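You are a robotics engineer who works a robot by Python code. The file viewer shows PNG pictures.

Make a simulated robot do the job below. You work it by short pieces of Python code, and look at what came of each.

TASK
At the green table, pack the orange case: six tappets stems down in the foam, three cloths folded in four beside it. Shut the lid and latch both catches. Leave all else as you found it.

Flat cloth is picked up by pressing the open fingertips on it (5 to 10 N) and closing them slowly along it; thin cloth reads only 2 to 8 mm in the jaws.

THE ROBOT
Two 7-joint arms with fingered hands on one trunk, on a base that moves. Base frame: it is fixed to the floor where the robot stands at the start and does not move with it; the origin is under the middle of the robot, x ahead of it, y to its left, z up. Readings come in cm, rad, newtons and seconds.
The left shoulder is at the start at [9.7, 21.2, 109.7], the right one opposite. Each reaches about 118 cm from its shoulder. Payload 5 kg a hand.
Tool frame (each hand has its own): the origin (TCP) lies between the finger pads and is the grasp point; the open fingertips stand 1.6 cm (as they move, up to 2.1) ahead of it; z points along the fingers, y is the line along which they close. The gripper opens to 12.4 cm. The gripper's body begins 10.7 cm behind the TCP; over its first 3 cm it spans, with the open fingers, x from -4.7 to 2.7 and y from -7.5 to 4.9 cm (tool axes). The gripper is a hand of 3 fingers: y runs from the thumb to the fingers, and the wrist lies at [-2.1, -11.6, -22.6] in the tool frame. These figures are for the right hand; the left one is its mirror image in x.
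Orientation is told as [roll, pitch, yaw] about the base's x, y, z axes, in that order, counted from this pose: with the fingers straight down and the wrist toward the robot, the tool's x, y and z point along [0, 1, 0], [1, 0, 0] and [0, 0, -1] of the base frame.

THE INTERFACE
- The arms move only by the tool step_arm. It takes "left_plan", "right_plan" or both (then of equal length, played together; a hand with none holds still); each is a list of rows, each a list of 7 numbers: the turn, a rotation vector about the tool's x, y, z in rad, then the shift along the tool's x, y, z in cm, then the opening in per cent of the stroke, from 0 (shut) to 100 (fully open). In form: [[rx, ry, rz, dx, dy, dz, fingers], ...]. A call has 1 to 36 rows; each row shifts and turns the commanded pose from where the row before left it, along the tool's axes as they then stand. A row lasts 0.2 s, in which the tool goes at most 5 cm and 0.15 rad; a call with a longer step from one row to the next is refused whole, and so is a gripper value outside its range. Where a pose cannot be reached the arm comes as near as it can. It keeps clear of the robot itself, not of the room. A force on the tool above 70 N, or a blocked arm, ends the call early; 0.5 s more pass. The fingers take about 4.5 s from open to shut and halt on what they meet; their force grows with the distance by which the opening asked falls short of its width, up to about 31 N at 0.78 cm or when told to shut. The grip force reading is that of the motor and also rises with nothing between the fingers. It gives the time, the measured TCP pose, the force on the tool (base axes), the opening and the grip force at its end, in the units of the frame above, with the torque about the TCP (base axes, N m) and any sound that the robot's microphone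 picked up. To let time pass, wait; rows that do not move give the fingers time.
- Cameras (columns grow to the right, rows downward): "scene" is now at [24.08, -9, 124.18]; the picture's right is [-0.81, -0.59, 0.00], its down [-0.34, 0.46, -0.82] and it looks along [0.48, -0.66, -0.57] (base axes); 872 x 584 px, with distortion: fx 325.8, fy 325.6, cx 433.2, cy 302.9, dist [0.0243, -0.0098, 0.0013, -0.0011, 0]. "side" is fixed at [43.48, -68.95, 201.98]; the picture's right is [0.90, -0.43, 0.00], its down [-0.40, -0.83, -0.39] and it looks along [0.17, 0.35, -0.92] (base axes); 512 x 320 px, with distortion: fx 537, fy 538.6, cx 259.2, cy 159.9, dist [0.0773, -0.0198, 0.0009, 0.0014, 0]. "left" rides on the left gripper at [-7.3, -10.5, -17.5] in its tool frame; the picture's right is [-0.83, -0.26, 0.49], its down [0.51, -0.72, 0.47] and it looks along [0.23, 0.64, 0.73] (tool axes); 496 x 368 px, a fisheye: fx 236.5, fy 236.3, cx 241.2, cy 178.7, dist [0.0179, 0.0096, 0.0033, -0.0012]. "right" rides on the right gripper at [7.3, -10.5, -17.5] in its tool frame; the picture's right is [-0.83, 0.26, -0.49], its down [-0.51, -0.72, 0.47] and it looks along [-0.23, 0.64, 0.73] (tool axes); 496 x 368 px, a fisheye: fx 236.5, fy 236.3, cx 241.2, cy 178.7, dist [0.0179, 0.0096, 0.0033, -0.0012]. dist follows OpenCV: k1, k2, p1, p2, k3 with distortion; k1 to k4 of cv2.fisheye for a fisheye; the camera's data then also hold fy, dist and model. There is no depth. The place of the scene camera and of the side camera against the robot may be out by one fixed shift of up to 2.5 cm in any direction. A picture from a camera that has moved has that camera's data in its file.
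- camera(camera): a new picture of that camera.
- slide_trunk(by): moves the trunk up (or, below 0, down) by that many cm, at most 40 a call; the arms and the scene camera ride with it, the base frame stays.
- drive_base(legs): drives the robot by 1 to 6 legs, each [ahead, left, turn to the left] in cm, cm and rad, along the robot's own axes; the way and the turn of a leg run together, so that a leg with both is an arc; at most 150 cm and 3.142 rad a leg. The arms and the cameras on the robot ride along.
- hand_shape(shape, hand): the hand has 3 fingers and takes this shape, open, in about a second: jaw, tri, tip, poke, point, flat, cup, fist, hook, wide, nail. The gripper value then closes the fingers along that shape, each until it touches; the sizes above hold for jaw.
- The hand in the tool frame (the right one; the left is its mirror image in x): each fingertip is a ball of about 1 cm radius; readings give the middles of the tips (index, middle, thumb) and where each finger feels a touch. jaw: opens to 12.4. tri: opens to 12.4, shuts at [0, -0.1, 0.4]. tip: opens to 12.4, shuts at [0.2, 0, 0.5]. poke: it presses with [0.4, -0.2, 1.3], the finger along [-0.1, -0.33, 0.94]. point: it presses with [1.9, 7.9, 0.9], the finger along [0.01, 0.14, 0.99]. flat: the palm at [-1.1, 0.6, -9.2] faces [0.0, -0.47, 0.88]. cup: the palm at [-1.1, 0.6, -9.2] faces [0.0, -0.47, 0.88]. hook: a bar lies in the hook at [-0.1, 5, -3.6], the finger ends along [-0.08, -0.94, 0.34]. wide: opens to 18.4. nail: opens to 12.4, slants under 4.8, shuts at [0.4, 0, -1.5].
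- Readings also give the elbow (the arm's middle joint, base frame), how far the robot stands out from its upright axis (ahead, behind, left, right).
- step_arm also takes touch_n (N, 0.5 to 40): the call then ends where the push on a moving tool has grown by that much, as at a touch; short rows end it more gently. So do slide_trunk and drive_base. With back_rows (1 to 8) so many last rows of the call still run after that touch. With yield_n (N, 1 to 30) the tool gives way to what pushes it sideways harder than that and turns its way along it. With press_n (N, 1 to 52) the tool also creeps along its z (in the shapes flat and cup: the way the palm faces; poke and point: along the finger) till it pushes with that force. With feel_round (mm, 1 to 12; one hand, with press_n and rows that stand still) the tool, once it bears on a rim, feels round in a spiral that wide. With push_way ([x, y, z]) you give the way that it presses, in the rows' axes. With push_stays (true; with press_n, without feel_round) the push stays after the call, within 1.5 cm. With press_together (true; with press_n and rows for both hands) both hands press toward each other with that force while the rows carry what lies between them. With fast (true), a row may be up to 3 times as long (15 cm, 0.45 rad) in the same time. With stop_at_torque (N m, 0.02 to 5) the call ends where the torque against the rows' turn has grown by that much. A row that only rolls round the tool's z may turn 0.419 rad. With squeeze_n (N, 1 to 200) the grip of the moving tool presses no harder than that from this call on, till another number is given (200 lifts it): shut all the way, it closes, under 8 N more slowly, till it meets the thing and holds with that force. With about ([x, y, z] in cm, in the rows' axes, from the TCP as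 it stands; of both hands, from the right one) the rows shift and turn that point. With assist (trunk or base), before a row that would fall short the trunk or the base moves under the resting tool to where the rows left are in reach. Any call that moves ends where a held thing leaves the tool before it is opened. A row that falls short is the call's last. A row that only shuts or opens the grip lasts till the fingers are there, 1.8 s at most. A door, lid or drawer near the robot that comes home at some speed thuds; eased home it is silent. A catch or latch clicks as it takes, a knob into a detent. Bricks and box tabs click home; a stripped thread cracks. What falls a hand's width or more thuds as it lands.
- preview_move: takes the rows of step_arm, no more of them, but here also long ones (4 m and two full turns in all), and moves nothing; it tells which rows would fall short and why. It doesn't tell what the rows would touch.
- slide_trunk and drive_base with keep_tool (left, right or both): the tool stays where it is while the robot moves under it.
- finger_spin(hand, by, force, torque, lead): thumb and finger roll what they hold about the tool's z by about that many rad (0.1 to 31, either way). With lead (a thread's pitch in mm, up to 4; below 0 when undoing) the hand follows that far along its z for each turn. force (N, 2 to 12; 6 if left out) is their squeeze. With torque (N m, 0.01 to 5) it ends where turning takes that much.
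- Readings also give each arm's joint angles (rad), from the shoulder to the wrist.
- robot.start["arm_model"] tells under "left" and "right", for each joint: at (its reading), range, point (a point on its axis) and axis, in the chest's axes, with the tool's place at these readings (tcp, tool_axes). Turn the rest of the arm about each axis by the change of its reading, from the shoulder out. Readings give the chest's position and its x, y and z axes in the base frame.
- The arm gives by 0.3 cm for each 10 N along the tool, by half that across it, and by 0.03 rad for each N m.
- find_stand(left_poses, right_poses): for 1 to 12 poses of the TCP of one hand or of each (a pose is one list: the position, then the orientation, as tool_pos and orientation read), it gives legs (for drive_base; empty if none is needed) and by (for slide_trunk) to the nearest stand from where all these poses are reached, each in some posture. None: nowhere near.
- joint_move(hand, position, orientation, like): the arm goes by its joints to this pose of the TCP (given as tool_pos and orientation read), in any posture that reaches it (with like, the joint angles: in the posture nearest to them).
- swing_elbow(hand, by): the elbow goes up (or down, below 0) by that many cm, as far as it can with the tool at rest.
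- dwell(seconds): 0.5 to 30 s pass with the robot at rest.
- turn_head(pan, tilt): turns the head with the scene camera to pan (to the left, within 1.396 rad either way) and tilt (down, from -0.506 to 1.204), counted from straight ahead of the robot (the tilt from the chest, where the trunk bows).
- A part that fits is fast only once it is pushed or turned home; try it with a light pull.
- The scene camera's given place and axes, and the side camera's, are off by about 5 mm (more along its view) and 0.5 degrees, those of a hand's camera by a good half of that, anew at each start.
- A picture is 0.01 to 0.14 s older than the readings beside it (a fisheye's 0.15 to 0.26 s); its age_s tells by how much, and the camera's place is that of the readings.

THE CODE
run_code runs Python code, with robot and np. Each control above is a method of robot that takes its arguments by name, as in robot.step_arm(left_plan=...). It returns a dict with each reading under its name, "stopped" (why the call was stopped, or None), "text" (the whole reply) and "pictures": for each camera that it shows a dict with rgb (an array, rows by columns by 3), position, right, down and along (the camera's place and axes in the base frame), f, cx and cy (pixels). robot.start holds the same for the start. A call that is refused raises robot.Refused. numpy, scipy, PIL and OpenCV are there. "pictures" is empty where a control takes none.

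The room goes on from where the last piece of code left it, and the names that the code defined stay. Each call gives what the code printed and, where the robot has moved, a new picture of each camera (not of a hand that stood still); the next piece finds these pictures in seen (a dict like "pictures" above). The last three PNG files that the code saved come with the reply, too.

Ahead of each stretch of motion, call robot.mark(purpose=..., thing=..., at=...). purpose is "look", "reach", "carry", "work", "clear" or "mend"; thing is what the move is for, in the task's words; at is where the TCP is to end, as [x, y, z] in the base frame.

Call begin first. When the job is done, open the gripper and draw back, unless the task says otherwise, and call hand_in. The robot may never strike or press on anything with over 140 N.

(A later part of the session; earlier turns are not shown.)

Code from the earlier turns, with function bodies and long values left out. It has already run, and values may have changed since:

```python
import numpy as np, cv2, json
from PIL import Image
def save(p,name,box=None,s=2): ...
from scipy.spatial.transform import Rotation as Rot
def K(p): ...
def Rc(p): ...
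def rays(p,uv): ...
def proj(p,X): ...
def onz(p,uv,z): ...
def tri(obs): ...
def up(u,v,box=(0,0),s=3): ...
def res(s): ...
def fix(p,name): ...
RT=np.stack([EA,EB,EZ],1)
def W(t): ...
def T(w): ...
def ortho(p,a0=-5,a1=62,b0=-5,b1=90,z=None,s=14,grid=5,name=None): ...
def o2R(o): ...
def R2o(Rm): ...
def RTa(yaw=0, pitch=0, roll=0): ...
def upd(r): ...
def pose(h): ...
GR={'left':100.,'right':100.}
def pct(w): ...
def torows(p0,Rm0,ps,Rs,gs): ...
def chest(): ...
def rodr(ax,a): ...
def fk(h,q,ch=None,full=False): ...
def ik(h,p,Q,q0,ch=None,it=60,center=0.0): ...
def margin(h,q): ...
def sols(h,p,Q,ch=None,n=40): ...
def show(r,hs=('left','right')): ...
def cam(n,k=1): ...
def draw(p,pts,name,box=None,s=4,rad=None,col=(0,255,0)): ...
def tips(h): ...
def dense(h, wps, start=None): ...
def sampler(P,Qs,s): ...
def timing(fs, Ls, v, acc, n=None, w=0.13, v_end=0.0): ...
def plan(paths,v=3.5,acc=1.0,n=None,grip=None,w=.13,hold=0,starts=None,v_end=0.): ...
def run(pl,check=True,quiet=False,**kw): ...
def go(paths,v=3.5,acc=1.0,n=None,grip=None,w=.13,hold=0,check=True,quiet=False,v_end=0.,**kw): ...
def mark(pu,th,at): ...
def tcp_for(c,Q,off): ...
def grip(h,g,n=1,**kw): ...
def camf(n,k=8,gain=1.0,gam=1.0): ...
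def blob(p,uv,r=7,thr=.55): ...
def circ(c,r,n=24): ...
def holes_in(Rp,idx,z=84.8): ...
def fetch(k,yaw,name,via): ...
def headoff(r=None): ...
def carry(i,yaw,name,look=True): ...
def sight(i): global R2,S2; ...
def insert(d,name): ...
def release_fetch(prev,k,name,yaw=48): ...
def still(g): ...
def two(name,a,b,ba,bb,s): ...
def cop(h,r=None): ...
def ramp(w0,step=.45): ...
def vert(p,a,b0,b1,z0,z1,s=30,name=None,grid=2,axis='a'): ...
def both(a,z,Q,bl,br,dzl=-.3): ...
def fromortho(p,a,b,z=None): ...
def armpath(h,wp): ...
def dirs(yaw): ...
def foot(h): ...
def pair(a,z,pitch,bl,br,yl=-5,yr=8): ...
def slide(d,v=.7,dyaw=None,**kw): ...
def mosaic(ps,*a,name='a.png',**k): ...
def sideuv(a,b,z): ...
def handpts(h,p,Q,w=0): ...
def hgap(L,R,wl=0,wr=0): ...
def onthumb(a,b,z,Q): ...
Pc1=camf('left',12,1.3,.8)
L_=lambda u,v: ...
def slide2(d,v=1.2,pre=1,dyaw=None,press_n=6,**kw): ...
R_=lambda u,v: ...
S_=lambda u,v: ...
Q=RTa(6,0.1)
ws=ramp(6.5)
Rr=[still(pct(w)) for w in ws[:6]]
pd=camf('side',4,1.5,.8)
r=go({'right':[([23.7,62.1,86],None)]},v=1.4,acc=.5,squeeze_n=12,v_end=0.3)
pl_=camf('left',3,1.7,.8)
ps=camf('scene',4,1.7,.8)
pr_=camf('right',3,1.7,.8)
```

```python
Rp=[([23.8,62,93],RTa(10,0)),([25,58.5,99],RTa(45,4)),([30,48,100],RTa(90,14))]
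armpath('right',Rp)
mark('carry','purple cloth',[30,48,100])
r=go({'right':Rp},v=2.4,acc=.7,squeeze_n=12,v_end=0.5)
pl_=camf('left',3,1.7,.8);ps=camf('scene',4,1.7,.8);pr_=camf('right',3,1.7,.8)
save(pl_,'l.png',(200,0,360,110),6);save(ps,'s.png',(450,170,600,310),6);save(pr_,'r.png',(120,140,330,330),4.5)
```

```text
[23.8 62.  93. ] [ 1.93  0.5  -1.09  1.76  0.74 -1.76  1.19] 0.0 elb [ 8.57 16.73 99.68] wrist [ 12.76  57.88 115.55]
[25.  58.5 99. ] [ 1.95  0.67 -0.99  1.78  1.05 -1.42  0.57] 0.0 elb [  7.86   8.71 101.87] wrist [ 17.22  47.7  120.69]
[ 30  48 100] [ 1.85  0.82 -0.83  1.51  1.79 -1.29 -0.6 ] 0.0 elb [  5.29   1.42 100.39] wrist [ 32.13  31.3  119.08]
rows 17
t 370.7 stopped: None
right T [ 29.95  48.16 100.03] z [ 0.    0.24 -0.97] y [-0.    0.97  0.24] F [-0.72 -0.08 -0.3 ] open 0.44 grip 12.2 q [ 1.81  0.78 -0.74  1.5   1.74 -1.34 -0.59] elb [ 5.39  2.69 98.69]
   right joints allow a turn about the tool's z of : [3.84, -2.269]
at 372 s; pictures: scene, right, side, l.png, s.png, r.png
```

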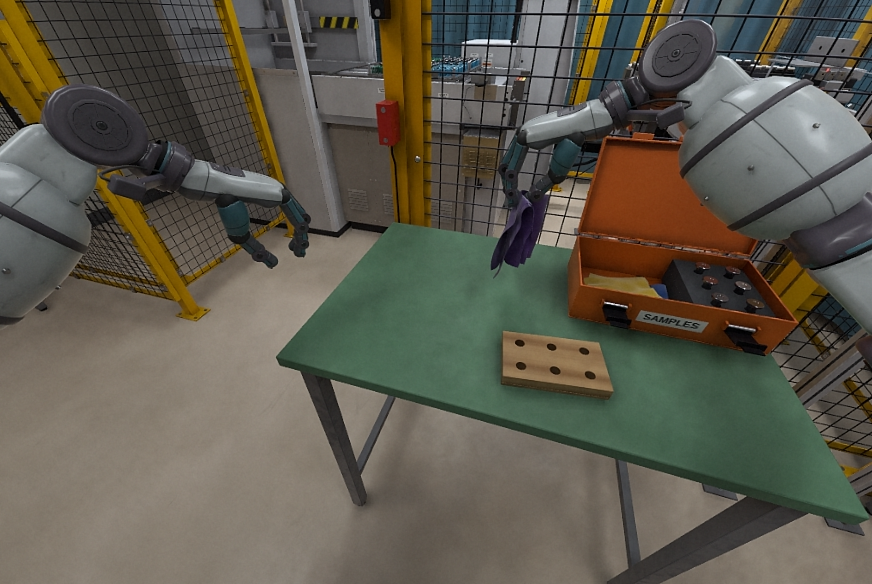

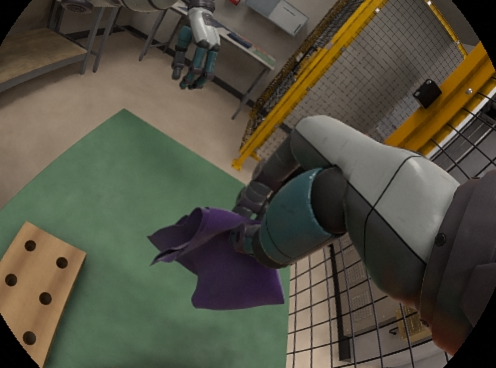

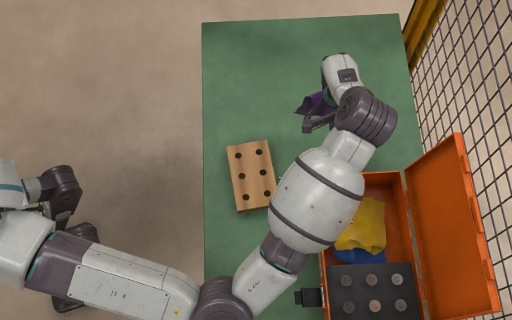

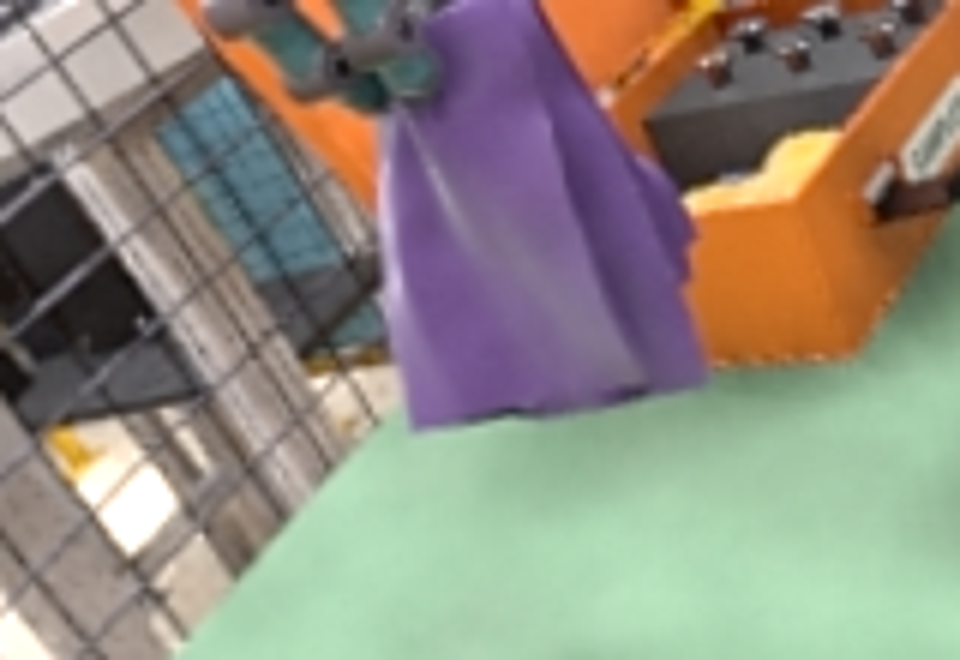

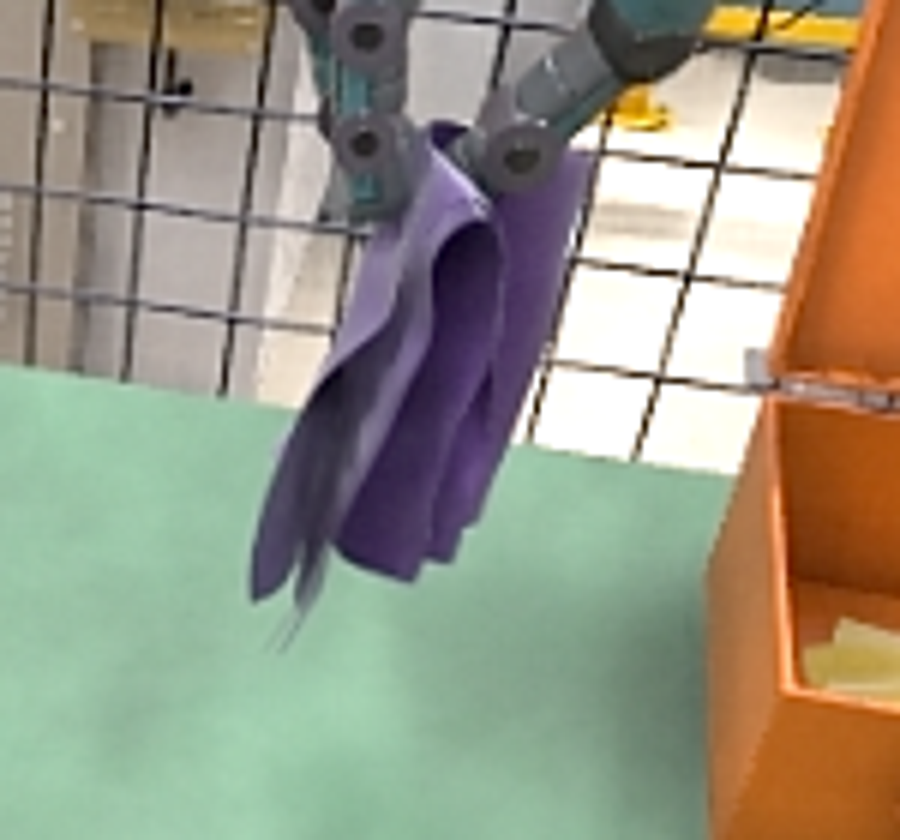

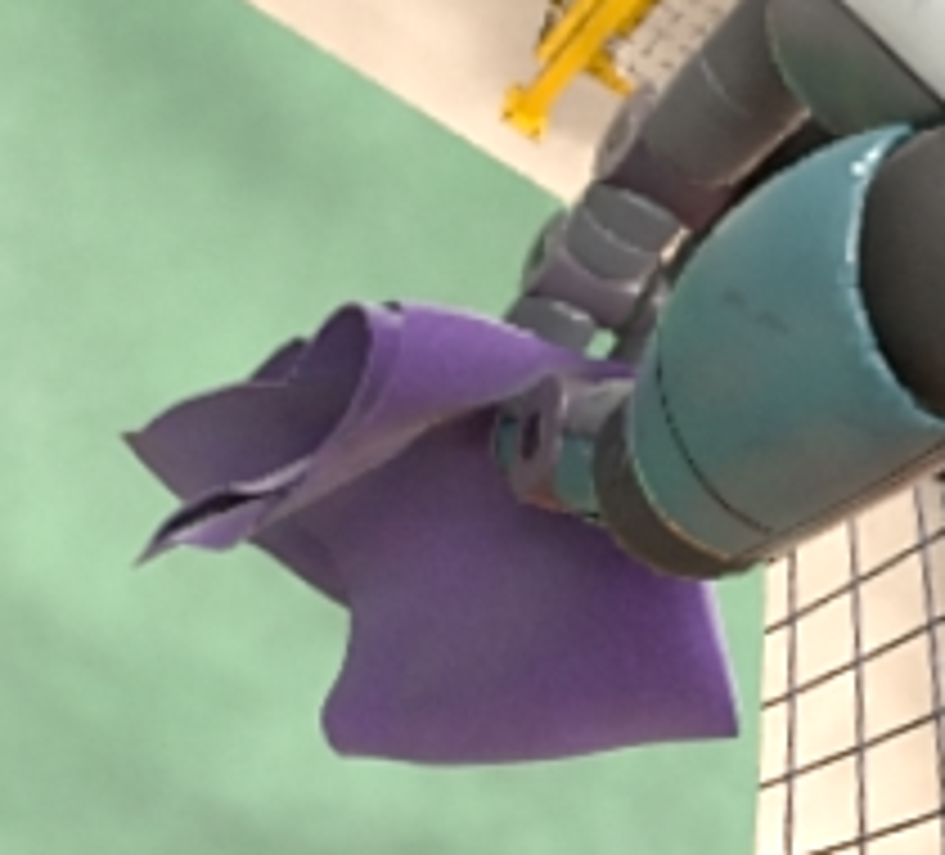

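```python
R_=lambda u,v:(pr_,up(u,v,(120,140),4.5));S_=lambda u,v:(ps,up(u,v,(450,170),6));L_=lambda u,v:(pl_,up(u,v,(200,0),6))
p,Q=pose('right')
for n,o in dict(A=[R_(355,305),S_(470,222)],B=[R_(737,735),S_(595,155)],C=[R_(330,745),S_(478,522)],D=[R_(137,565),S_(415,582)],E=[R_(122,435),S_(278,652),L_(708,382)]).items():
    X,e=tri(o);print(n,T(X),'tool',Q.T@(X-p),e)
```

```text
A [ 25.34  46.98 100.81] tool [ 4.61 -0.94 -1.04] [array([ 0.3, -0.3]), array([0.1, 0.2])]
B [36.29 43.44 98.71] tool [-6.32 -4.92  0.16] [array([ 1.7, -1.8]), array([0.7, 1. ])]
C [31.56 44.62 87.72] tool [-1.58 -6.41 11.09] [array([ 1.2, -1.4]), array([0.9, 0.8])]
D [24.8  46.32 89.29] tool [ 5.18 -4.35  9.98] [array([ 1.4, -1.5]), array([1. , 0.9])]
E [22.99 50.42 87.25] tool [ 6.98 -0.86 12.94] [array([0.2, 1.1]), array([-1. , -0.2]), array([ 0.4, -0.5])]
at 372 s; pictures: none, as the robot has not moved
```

```python
Rp=[([35.3,43,98],RTa(101,19)),([35.7,37.5,95.3],RTa(103,27)),([36.3,31.5,92.6],RTa(97,36)),([36.9,27.5,90.6],RTa(91,40))]
armpath('right',Rp)
mark('carry','purple cloth',Rp[-1][0])
r=go({'right':Rp},v=1.8,acc=.5,squeeze_n=12,v_end=.4,touch_n=6)
ps=camf('scene',4,1.6,.8);save(ps,'s.png',(520,190,720,340),5)
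pr_=camf('right',4,1.6,.8);save(pr_,'r.png',(100,100,360,340),4)
pd=camf('side',4,1.4,.8);save(pd,'d.png',(295,130,435,300),5)
```

```text
[35.3 43.  98. ] [ 1.82  0.75 -0.7   1.22  1.91 -1.49 -0.97] 0.0 elb [ 5.94  4.2  98.51] wrist [ 40.88  25.45 115.55]
[35.7 37.5 95.3] [ 1.71  0.8  -0.61  1.17  2.05 -1.52 -1.12] 0.0 elb [ 3.99  1.06 95.89] wrist [ 42.39  17.95 110.14]
[36.3 31.5 92.6] [ 1.54  0.89 -0.49  1.19  2.18 -1.42 -1.2 ] 0.0 elb [ 0.36 -3.79 92.77] wrist [ 41.16   9.3  104.03]
[36.9 27.5 90.6] [ 1.41  0.94 -0.41  1.21  2.25 -1.34 -1.24] 0.0 elb [-2.45 -6.96 91.23] wrist [ 39.44   4.17 100.43]
rows 17
t 382.1 stopped: None
right T [36.94 27.41 90.71] z [-0.01  0.64 -0.77] y [-0.02  0.77  0.64] F [-0.81  0.64 -0.1 ] open 0.43 grip 12.4 q [ 1.41  0.93 -0.38  1.21  2.23 -1.35 -1.24] elb [-2.35 -6.6  90.9 ]
   right joints allow a turn about the tool's z of : [4.014, -1.745]
at 383 s; pictures: scene, right, side, s.png, r.png, d.png
```

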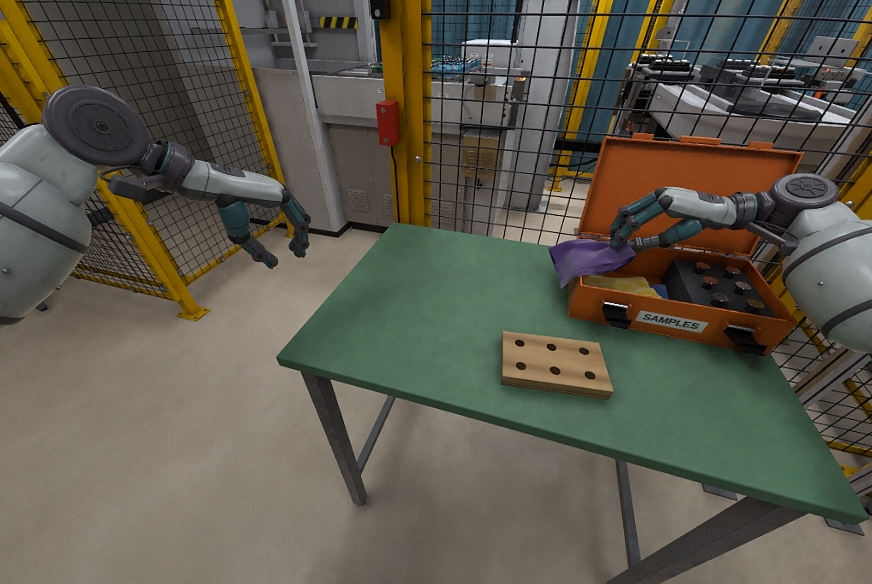

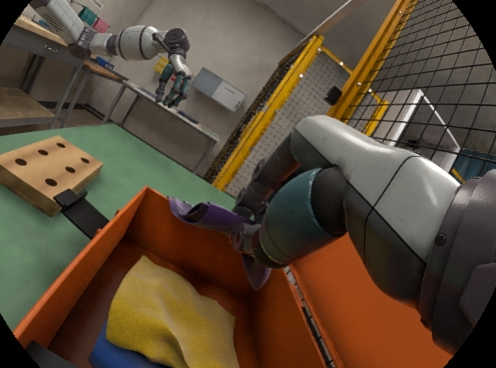

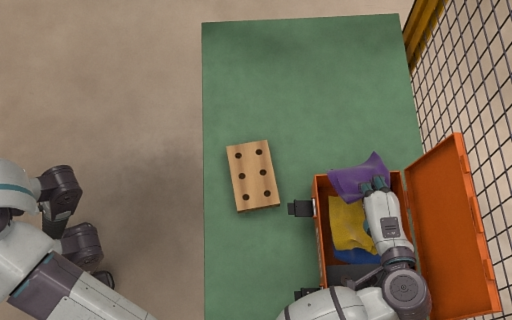

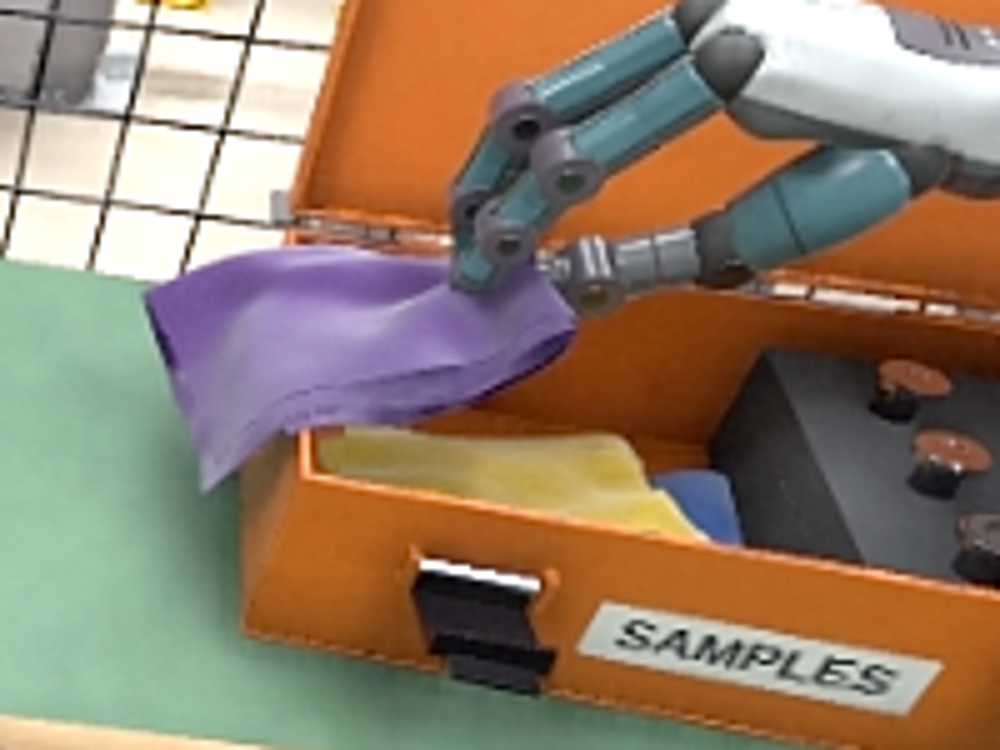

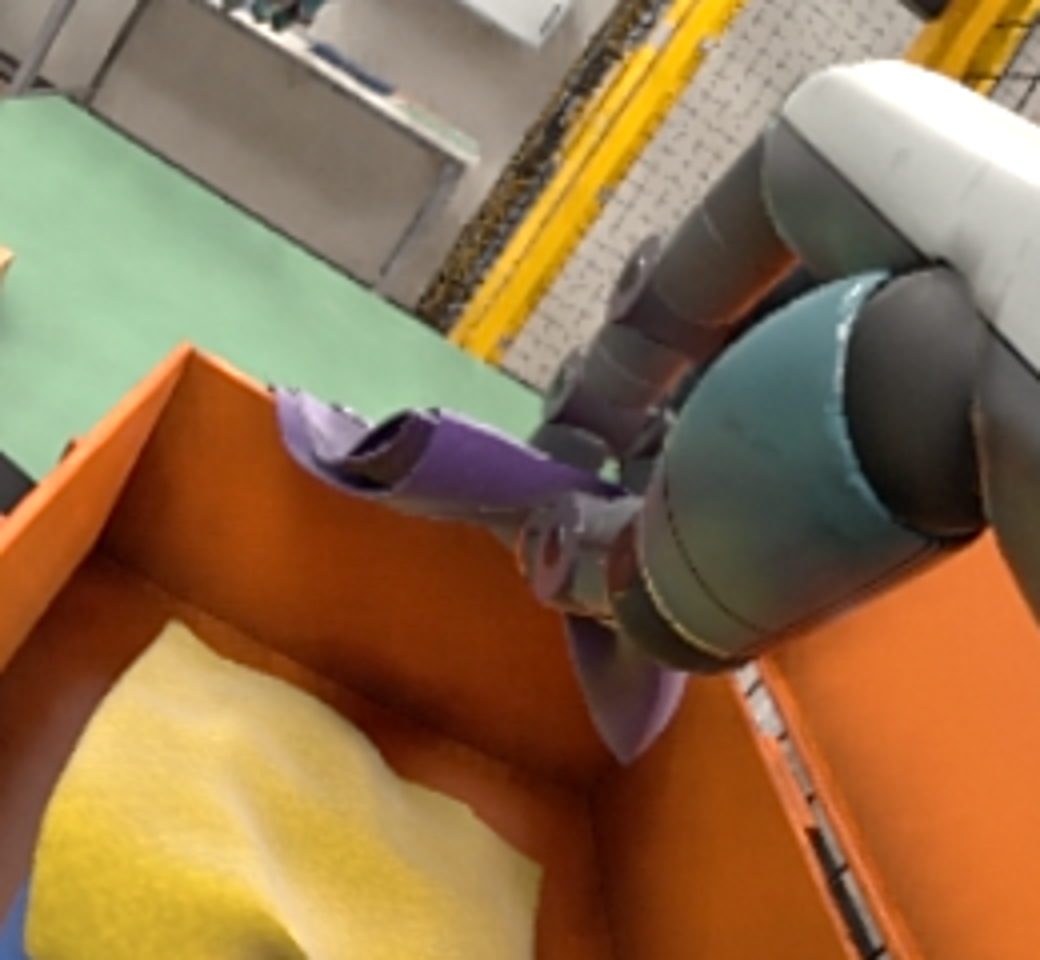

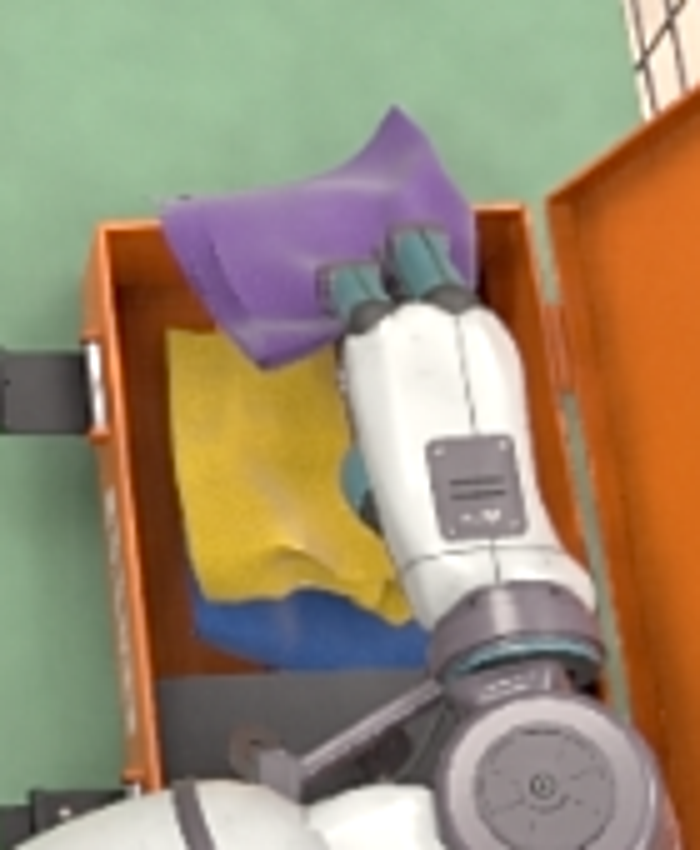

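```python
R_=lambda u,v:(pr_,up(u,v,(100,100),4));S_=lambda u,v:(ps,up(u,v,(520,190),5));D_=lambda u,v:(pd,up(u,v,(295,130),5))
p,Q=pose('right');P={}
for n,o in dict(A=[R_(405,410),S_(575,328),D_(262,365)],F=[S_(145,292),D_(395,105)],E=[S_(203,490),D_(165,203)]).items():
    X,e=tri(o);P[n]=Q.T@(X-p);print(n,T(X),'rel',T(X)-T(p),e)
d=rays(pr_,up(625,765,(100,100),4))[0]
for t in (20,21,22,23,24,25): 
    X=pr_['position']+d*t;print(t,Q.T@(X-p),T(X))
```

```text
A [32.5  26.21 91.07] rel [-4.44 -1.2   0.36] [array([1.5, 3.3]), array([ 1.4, -0.3]), array([-1.2, -1.2])]
F [41.71 40.62 84.81] rel [ 4.76 13.21 -5.9 ] [array([0.3, 0.2]), array([ 0.1, -0.3])]
E [30.77 37.31 82.08] rel [-6.17  9.9  -8.63] [array([0.6, 0.5]), array([ 0.3, -0.6])]
20 [-2.38 -5.25 -0.74] [39.42 22.95 87.93]
21 [-2.87 -4.99  0.1 ] [39.89 23.69 87.45]
22 [-3.35 -4.73  0.93] [40.36 24.43 86.98]
23 [-3.84 -4.48  1.77] [40.83 25.17 86.5 ]
24 [-4.32 -4.22  2.6 ] [41.31 25.91 86.02]
25 [-4.81 -3.96  3.44] [41.78 26.65 85.54]
at 383 s; pictures: none, as the robot has not moved
```

```python
def RB(Q,deg): return RT@Rot.from_euler('y',-np.radians(deg)).as_matrix()@RT.T@Q
Rp=[([37.4,23,88.6],RB(RTa(88,37),7)),([37.4,20.6,87.0],RB(RTa(86,31),14)),([36.7,19.4,85.4],RB(RTa(85,25),17))]
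armpath('right',Rp);print(RT.T@Rp[-1][1])
mark('carry','purple cloth',Rp[-1][0])
r=go({'right':Rp},v=1.4,acc=.5,squeeze_n=12,touch_n=4)
ps=camf('scene',4,1.6,.8);save(ps,'s.png',(540,210,720,340),5)
pr_=camf('right',4,1.6,.8);save(pr_,'r.png',(100,100,360,340),4)
pd=camf('side',4,1.4,.8);save(pd,'d.png',(295,150,435,300),5)
```

```text
[37.4 23.  88.6] [ 1.31  1.   -0.33  1.26  2.21 -1.29 -1.35] 0.0 elb [-4.89 -9.81 90.91] wrist [37.38  0.11 99.72]
[37.4 20.6 87. ] [ 1.23  1.07 -0.31  1.35  2.15 -1.2  -1.41] 0.0 elb [ -7.14 -12.64  91.65] wrist [ 34.77  -1.04 100.12]
[36.7 19.4 85.4] [ 1.17  1.12 -0.31  1.43  2.09 -1.12 -1.39] 0.0 elb [ -8.81 -14.78  92.79] wrist [ 32.52  -0.74 100.38]
[[-0.95 -0.05  0.3 ]
 [ 0.09  0.9   0.42]
 [-0.29  0.43 -0.86]]
rows 10
t 387.1 stopped: None
right T [36.63 19.43 85.36] z [ 0.3   0.42 -0.86] y [-0.05  0.9   0.43] F [-0.42  0.48 -0.1 ] open 0.43 grip 12.5 q [ 1.18  1.13 -0.33  1.43  2.1  -1.11 -1.4 ] elb [ -8.78 -14.8   93.  ]
   right joints allow a turn about the tool's z of : [0.698, -2.094]
at 387 s; pictures: scene, right, side, s.png, r.png, d.png
```

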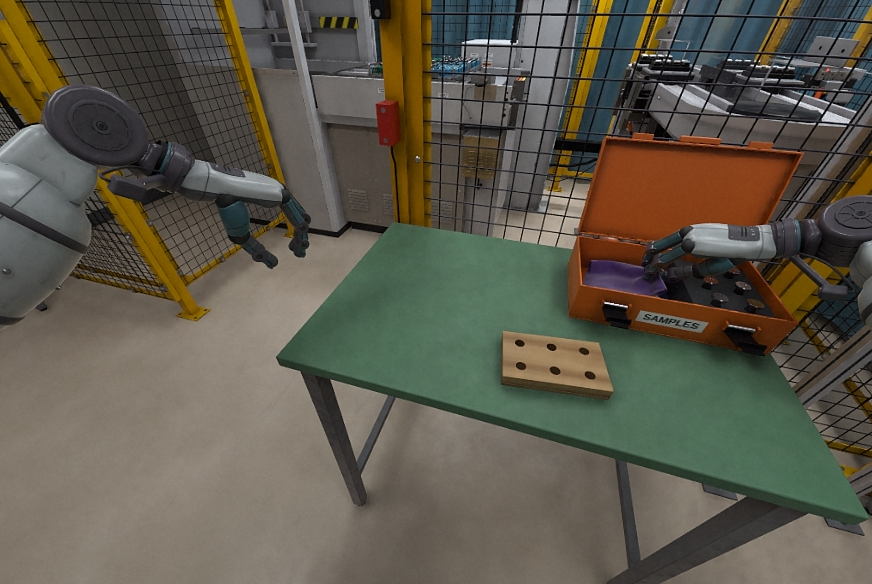

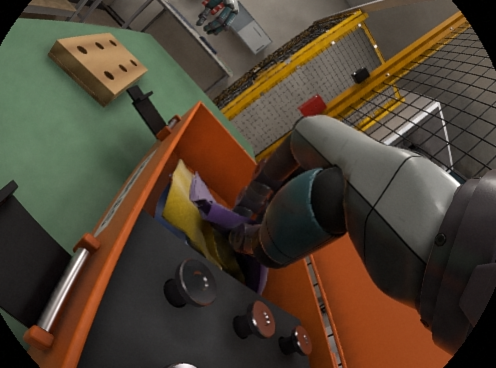

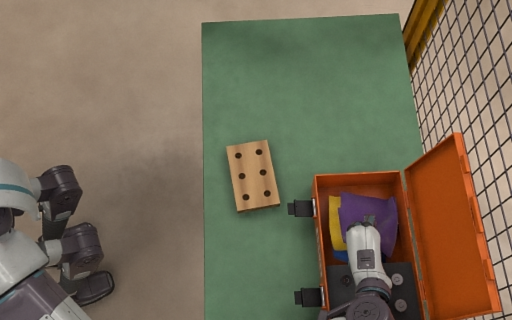

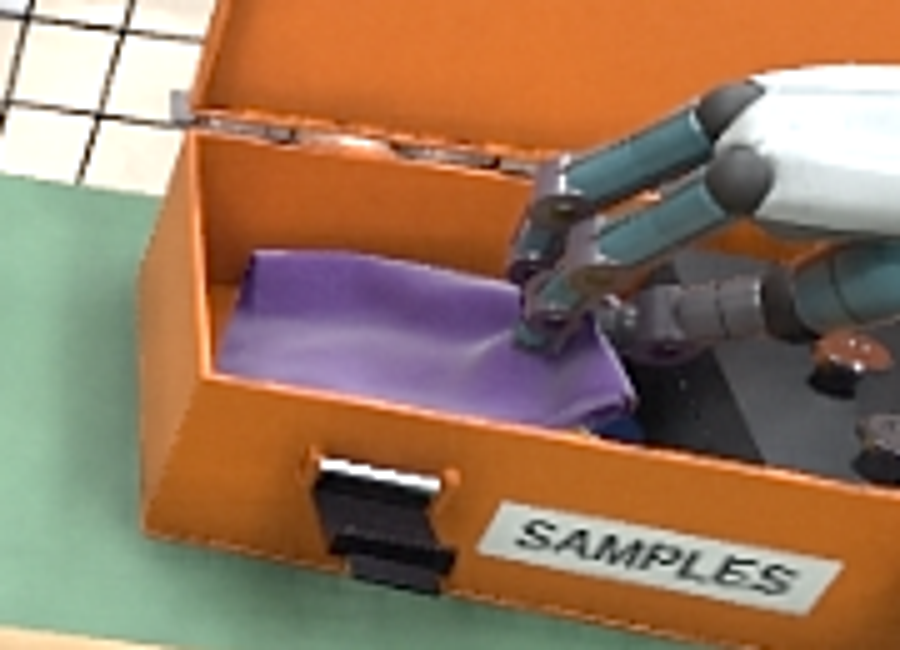

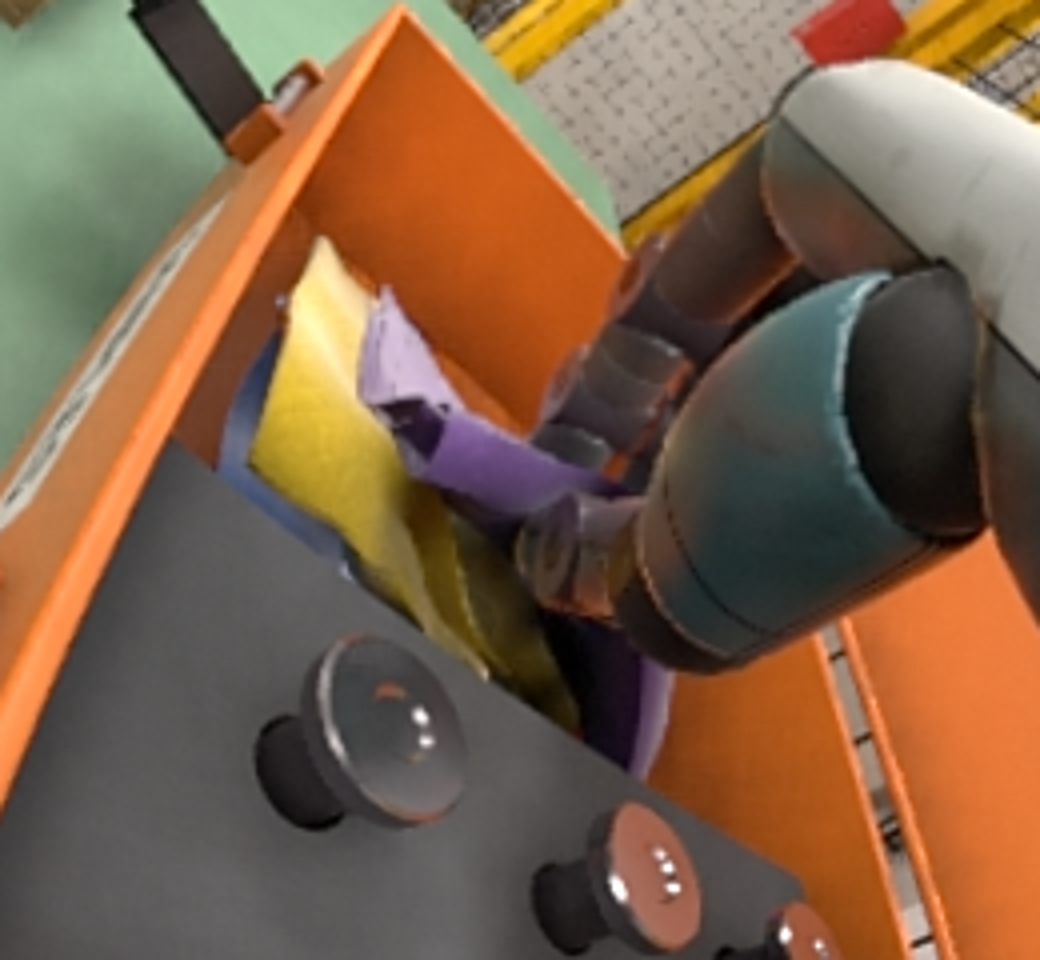

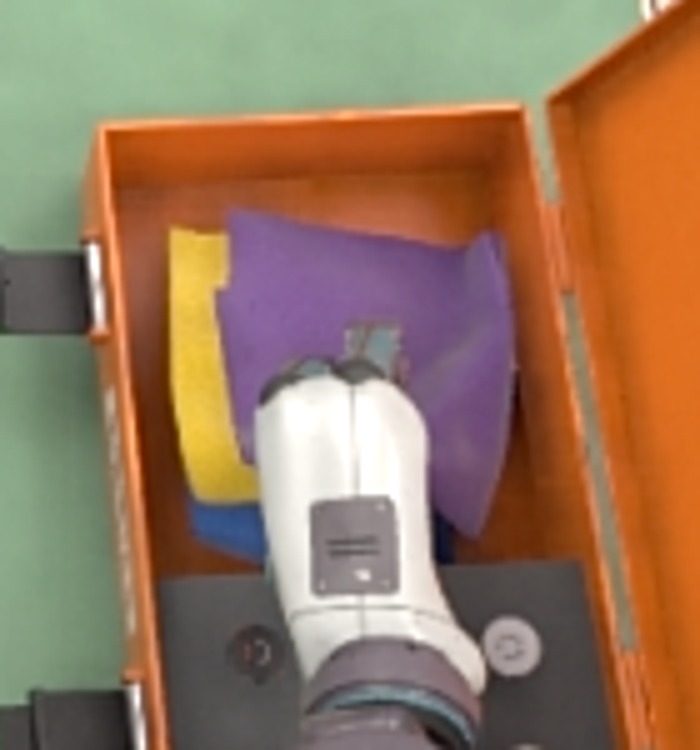

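```python
mark('carry','purple cloth',[34.7,19.7,85.2])
r=go({'right':[([34.7,19.7,85.2],RB(RTa(88,24),12))]},v=.9,acc=.4,squeeze_n=12,touch_n=4)
if not r['stopped']:
    mark('clear','purple cloth',[35,23,92])
    r=go({'right':[([34.7,20.4,85.6],None)]},n=2,grip={'right':pct(2.4)},touch_n=5,quiet=True)
    r=go({'right':[([34.9,20.6,89],RB(RTa(88,19),8)),([36,22,92],RTa(89,8))]},v=2.2,acc=.7,v_end=.6)
ps=camf('scene',4,1.6,.8);save(ps,'s.png',(540,210,720,340),5)
pr_=camf('right',4,1.6,.8);save(pr_,'r.png',(100,130,360,368),4)
pd=camf('side',4,1.4,.8);save(pd,'d.png',(295,150,435,300),5)
```

```text
rows 5
t 388.5 stopped: None
right T [34.72 19.66 85.17] z [ 0.21  0.41 -0.89] y [-0.05  0.91  0.41] F [-0.23  0.55 -0.1 ] open 0.43 grip 12.3 q [ 1.2   1.14 -0.36  1.44  2.1  -1.19 -1.33] elb [ -8.5  -14.77  93.61]
   right joints allow a turn about the tool's z of : [0.873, -2.094]
rows 6
t 391.1 stopped: None
right T [35.99 21.96 92.02] z [ 0.01  0.14 -0.99] y [0.02 0.99 0.14] F [-0.75  0.23 -0.2 ] open 2.22 grip 0.0 q [ 1.63  1.03 -0.59  1.32  1.83 -1.52 -0.97] elb [-0.8  -8.49 98.01]
   right joints allow a turn about the tool's z of : [4.014, -1.92]
at 391 s; pictures: scene, right, side, s.png, r.png, d.png
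```

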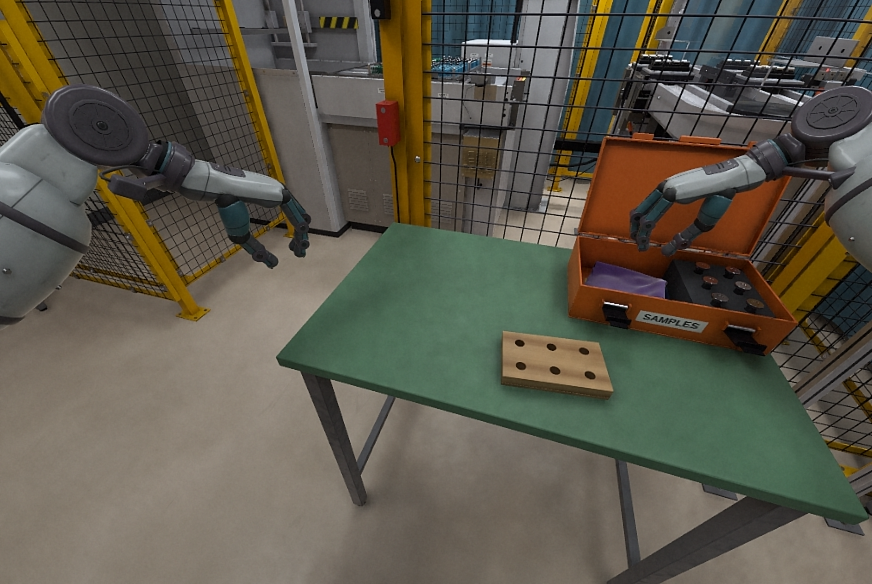

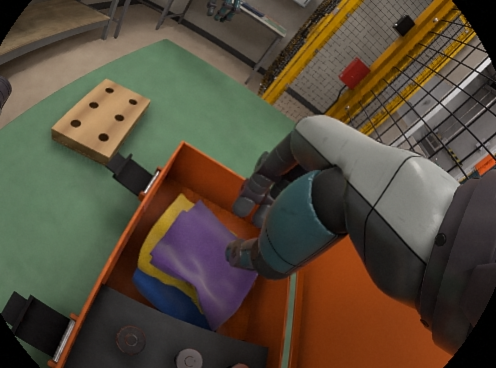

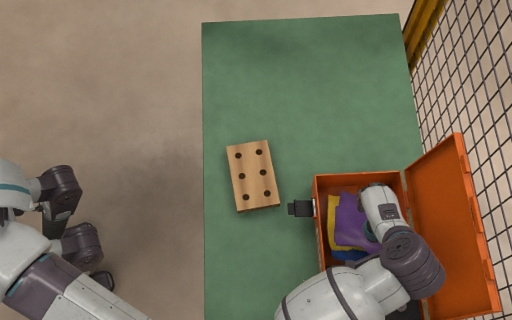

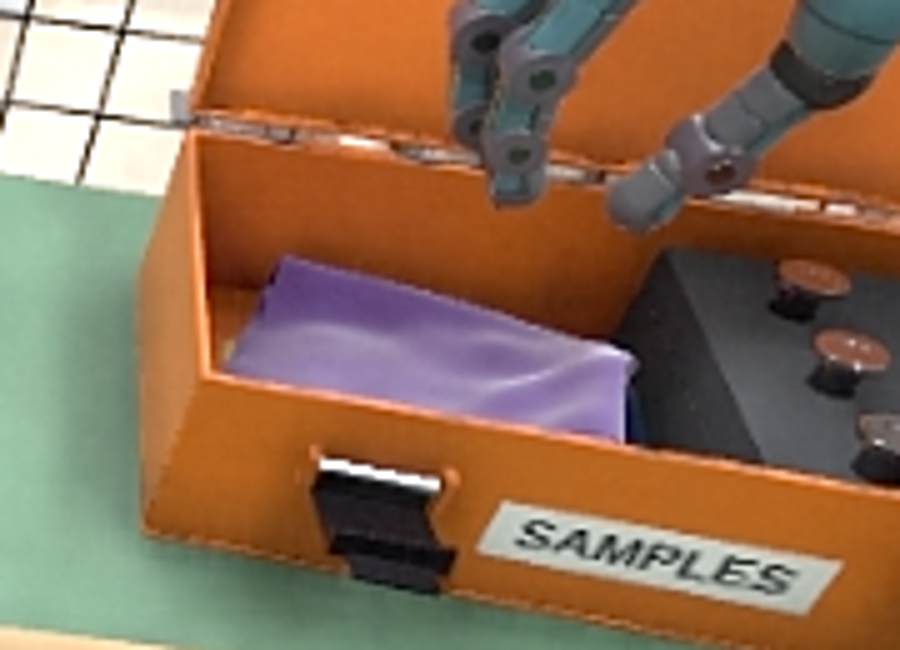

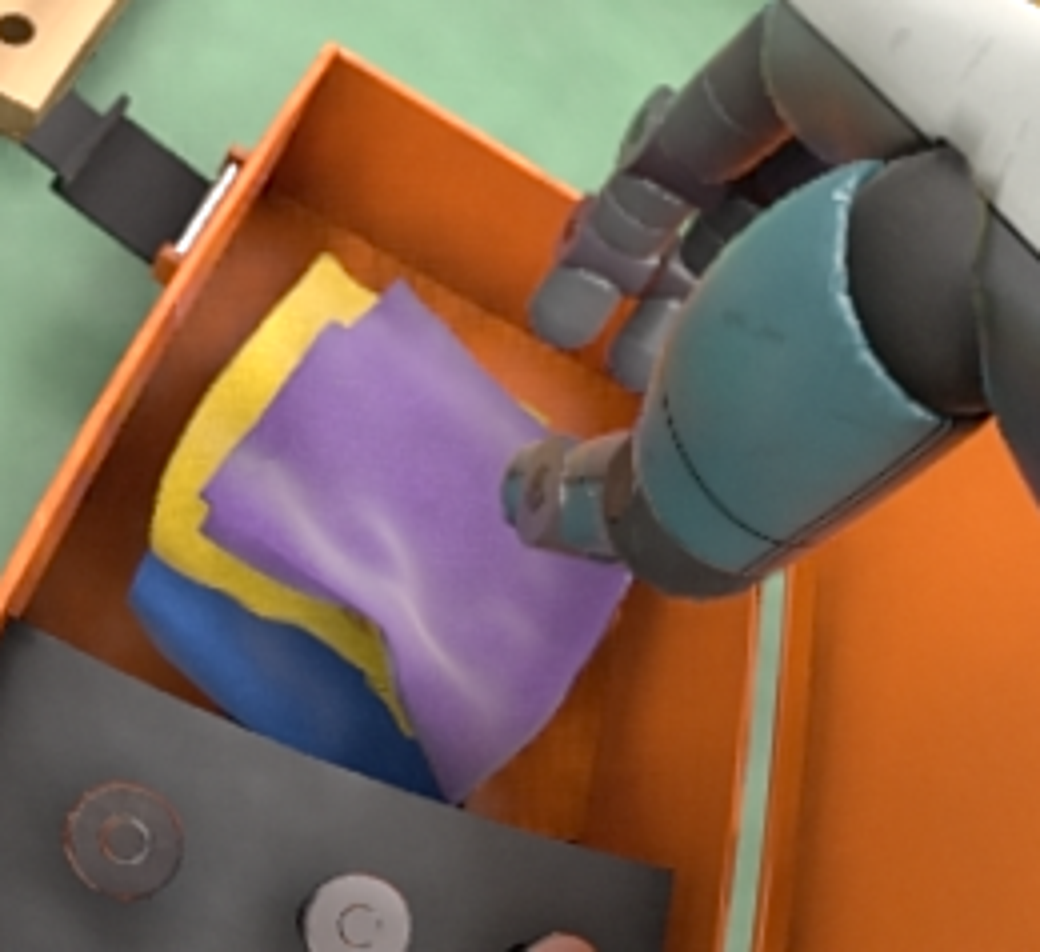

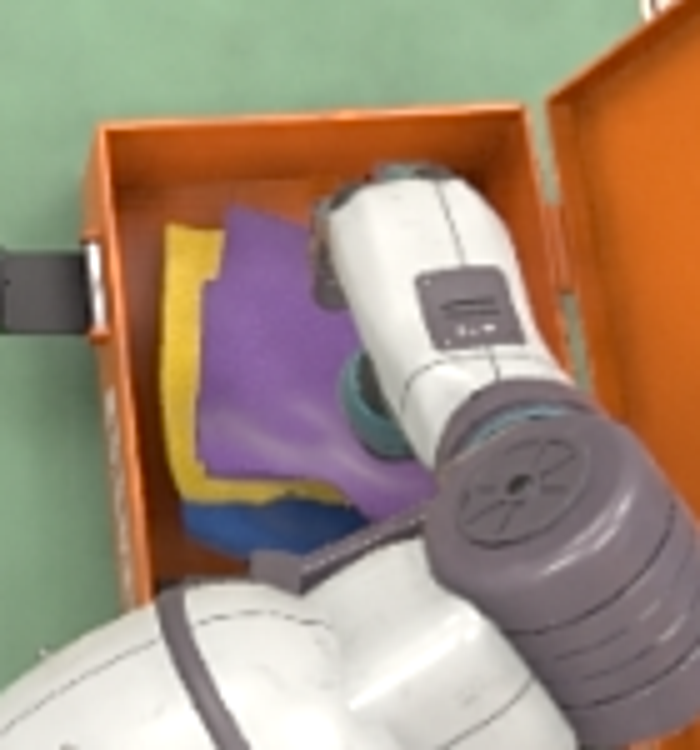

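```python
ps=camf('scene',16,1.3,.85);pd=camf('side',16,1.3,.85);pr_=camf('right',12,1.8,.7);pl_=camf('left',12,1.3,.85)
PS1,PD1,PR1,PL1=ps,pd,pr_,pl_
save(ps,'s.png',(585,120,815,180),7)
save(pd,'d.png',(395,120,512,320),6)
save(Pc1,'l.png',(220,10,470,170),6)
```

```text
at 391 s; pictures: s.png, d.png, l.png
```

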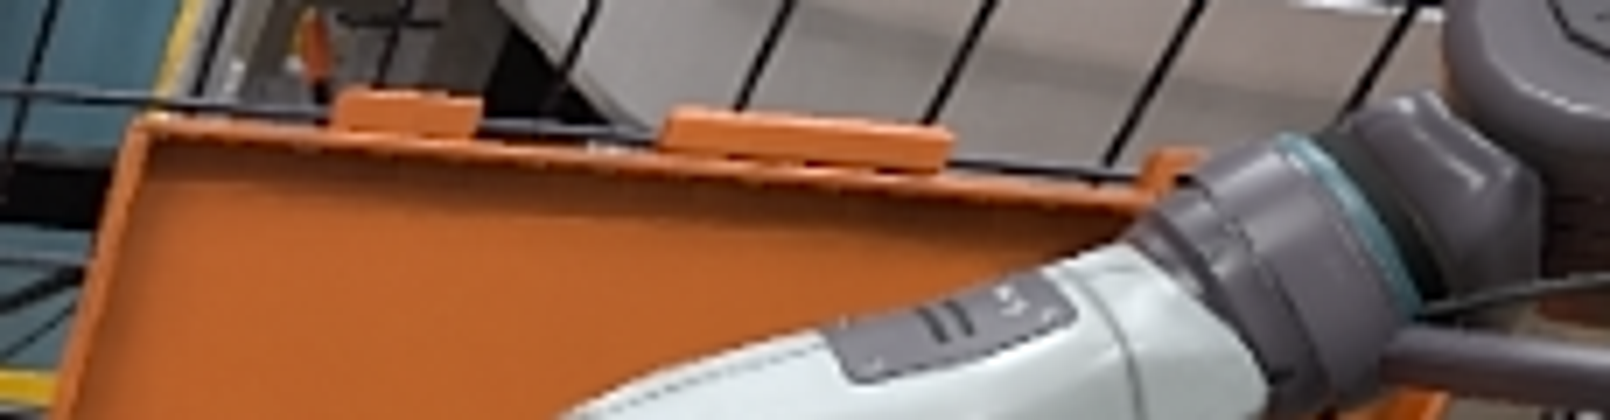

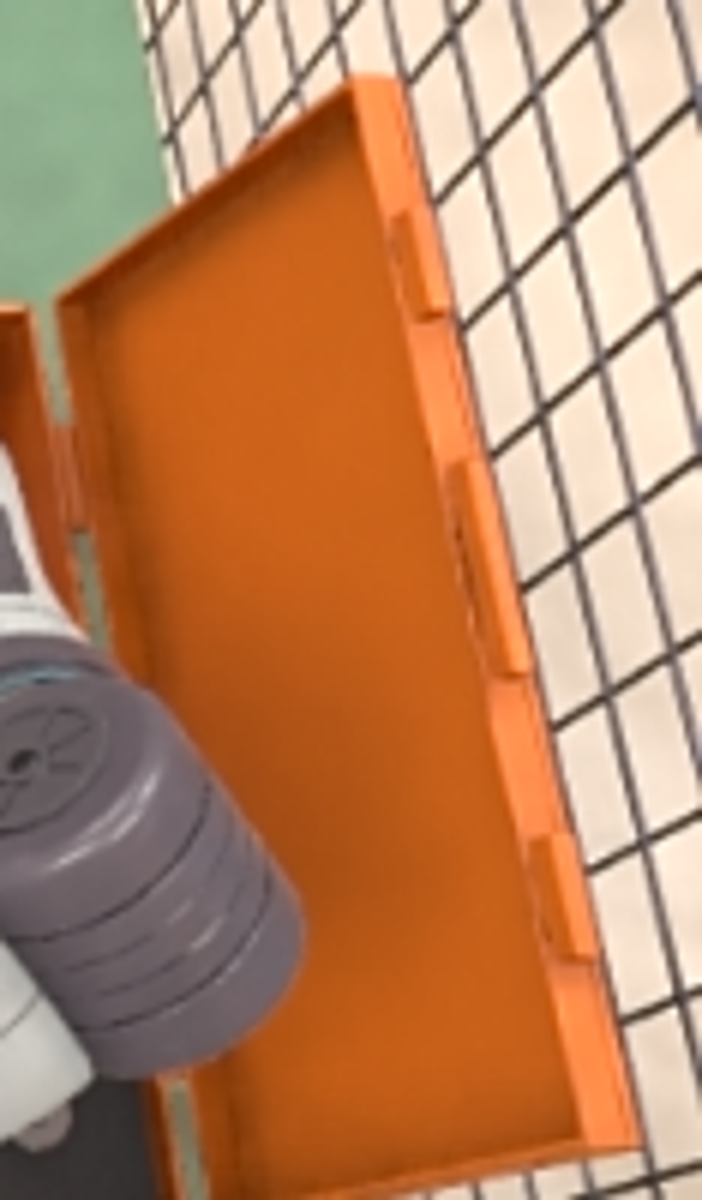

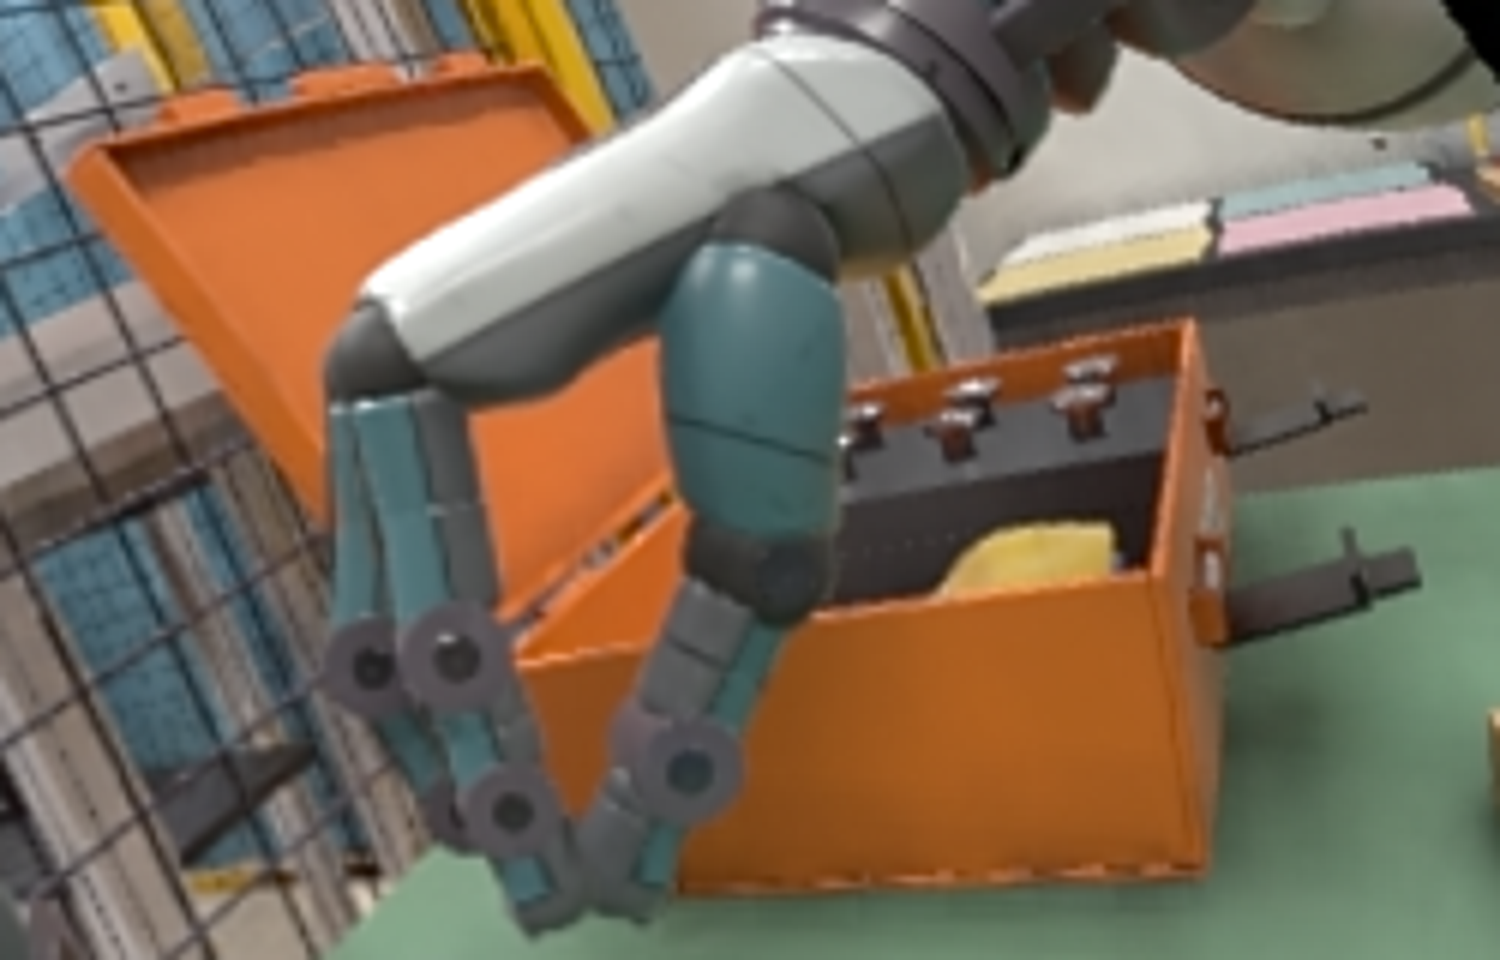

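```python
S_=lambda u,v:(PS1,up(u,v,(585,120),7));D_=lambda u,v:(PD1,up(u,v,(395,120),6));L_=lambda u,v:(Pc1,up(u,v,(220,10),6))
pts=dict(lidTL_in=[S_(138,122),D_(352,77),L_(92,148)],lidTL_out=[D_(398,75),L_(68,175)],lidTR_in=[D_(585,1150),L_(548,62)],
 tabL=[S_(673,108),D_(468,460),L_(298,72)],tabR=[S_(955,132),D_(508,675),L_(388,63)],tabLbase=[S_(660,148),D_(447,468)],tabRbase=[S_(940,172),D_(488,680)],
 lugL_L=[S_(340,88),D_(405,212),L_(168,98)],lugL_R=[S_(482,100),D_(425,318),L_(228,92)],lugR_L=[S_(1150,150),D_(548,835)],hingeL=[D_(55,300),L_(500,625)],
 rimBL=[D_(30,303),L_(515,660)])
for n,o in pts.items():
    X,e=tri(o);print(n,T(X),np.round(np.abs(e).max(),1))
save(PR1,'r.png',(0,130,200,368),5)
save(PS1,'s.png',(595,290,785,365),8)
save(PD1,'d.png',(280,190,330,225),16)
```

```text
lidTL_in [ 52.18  34.55 106.03] 1.0
lidTL_out [ 53.69  34.44 105.83] 1.3
lidTR_in [ 52.03   0.59 106.15] 0.9
tabL [ 52.71  21.01 107.28] 1.3
tabR [ 52.62  14.27 107.12] 0.9
tabLbase [ 52.63  21.06 106.14] 0.2
tabRbase [ 52.47  14.31 106.06] 0.1
lugL_L [ 52.53  29.41 107.18] 1.4
lugL_R [ 52.58  25.82 107.05] 0.7
lugR_L [ 52.96   9.54 106.79] 0.5
hingeL [46.49 33.84 87.83] 3.5
rimBL [46.   34.27 86.74] 2.7
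at 391 s; pictures: r.png, s.png, d.png
```

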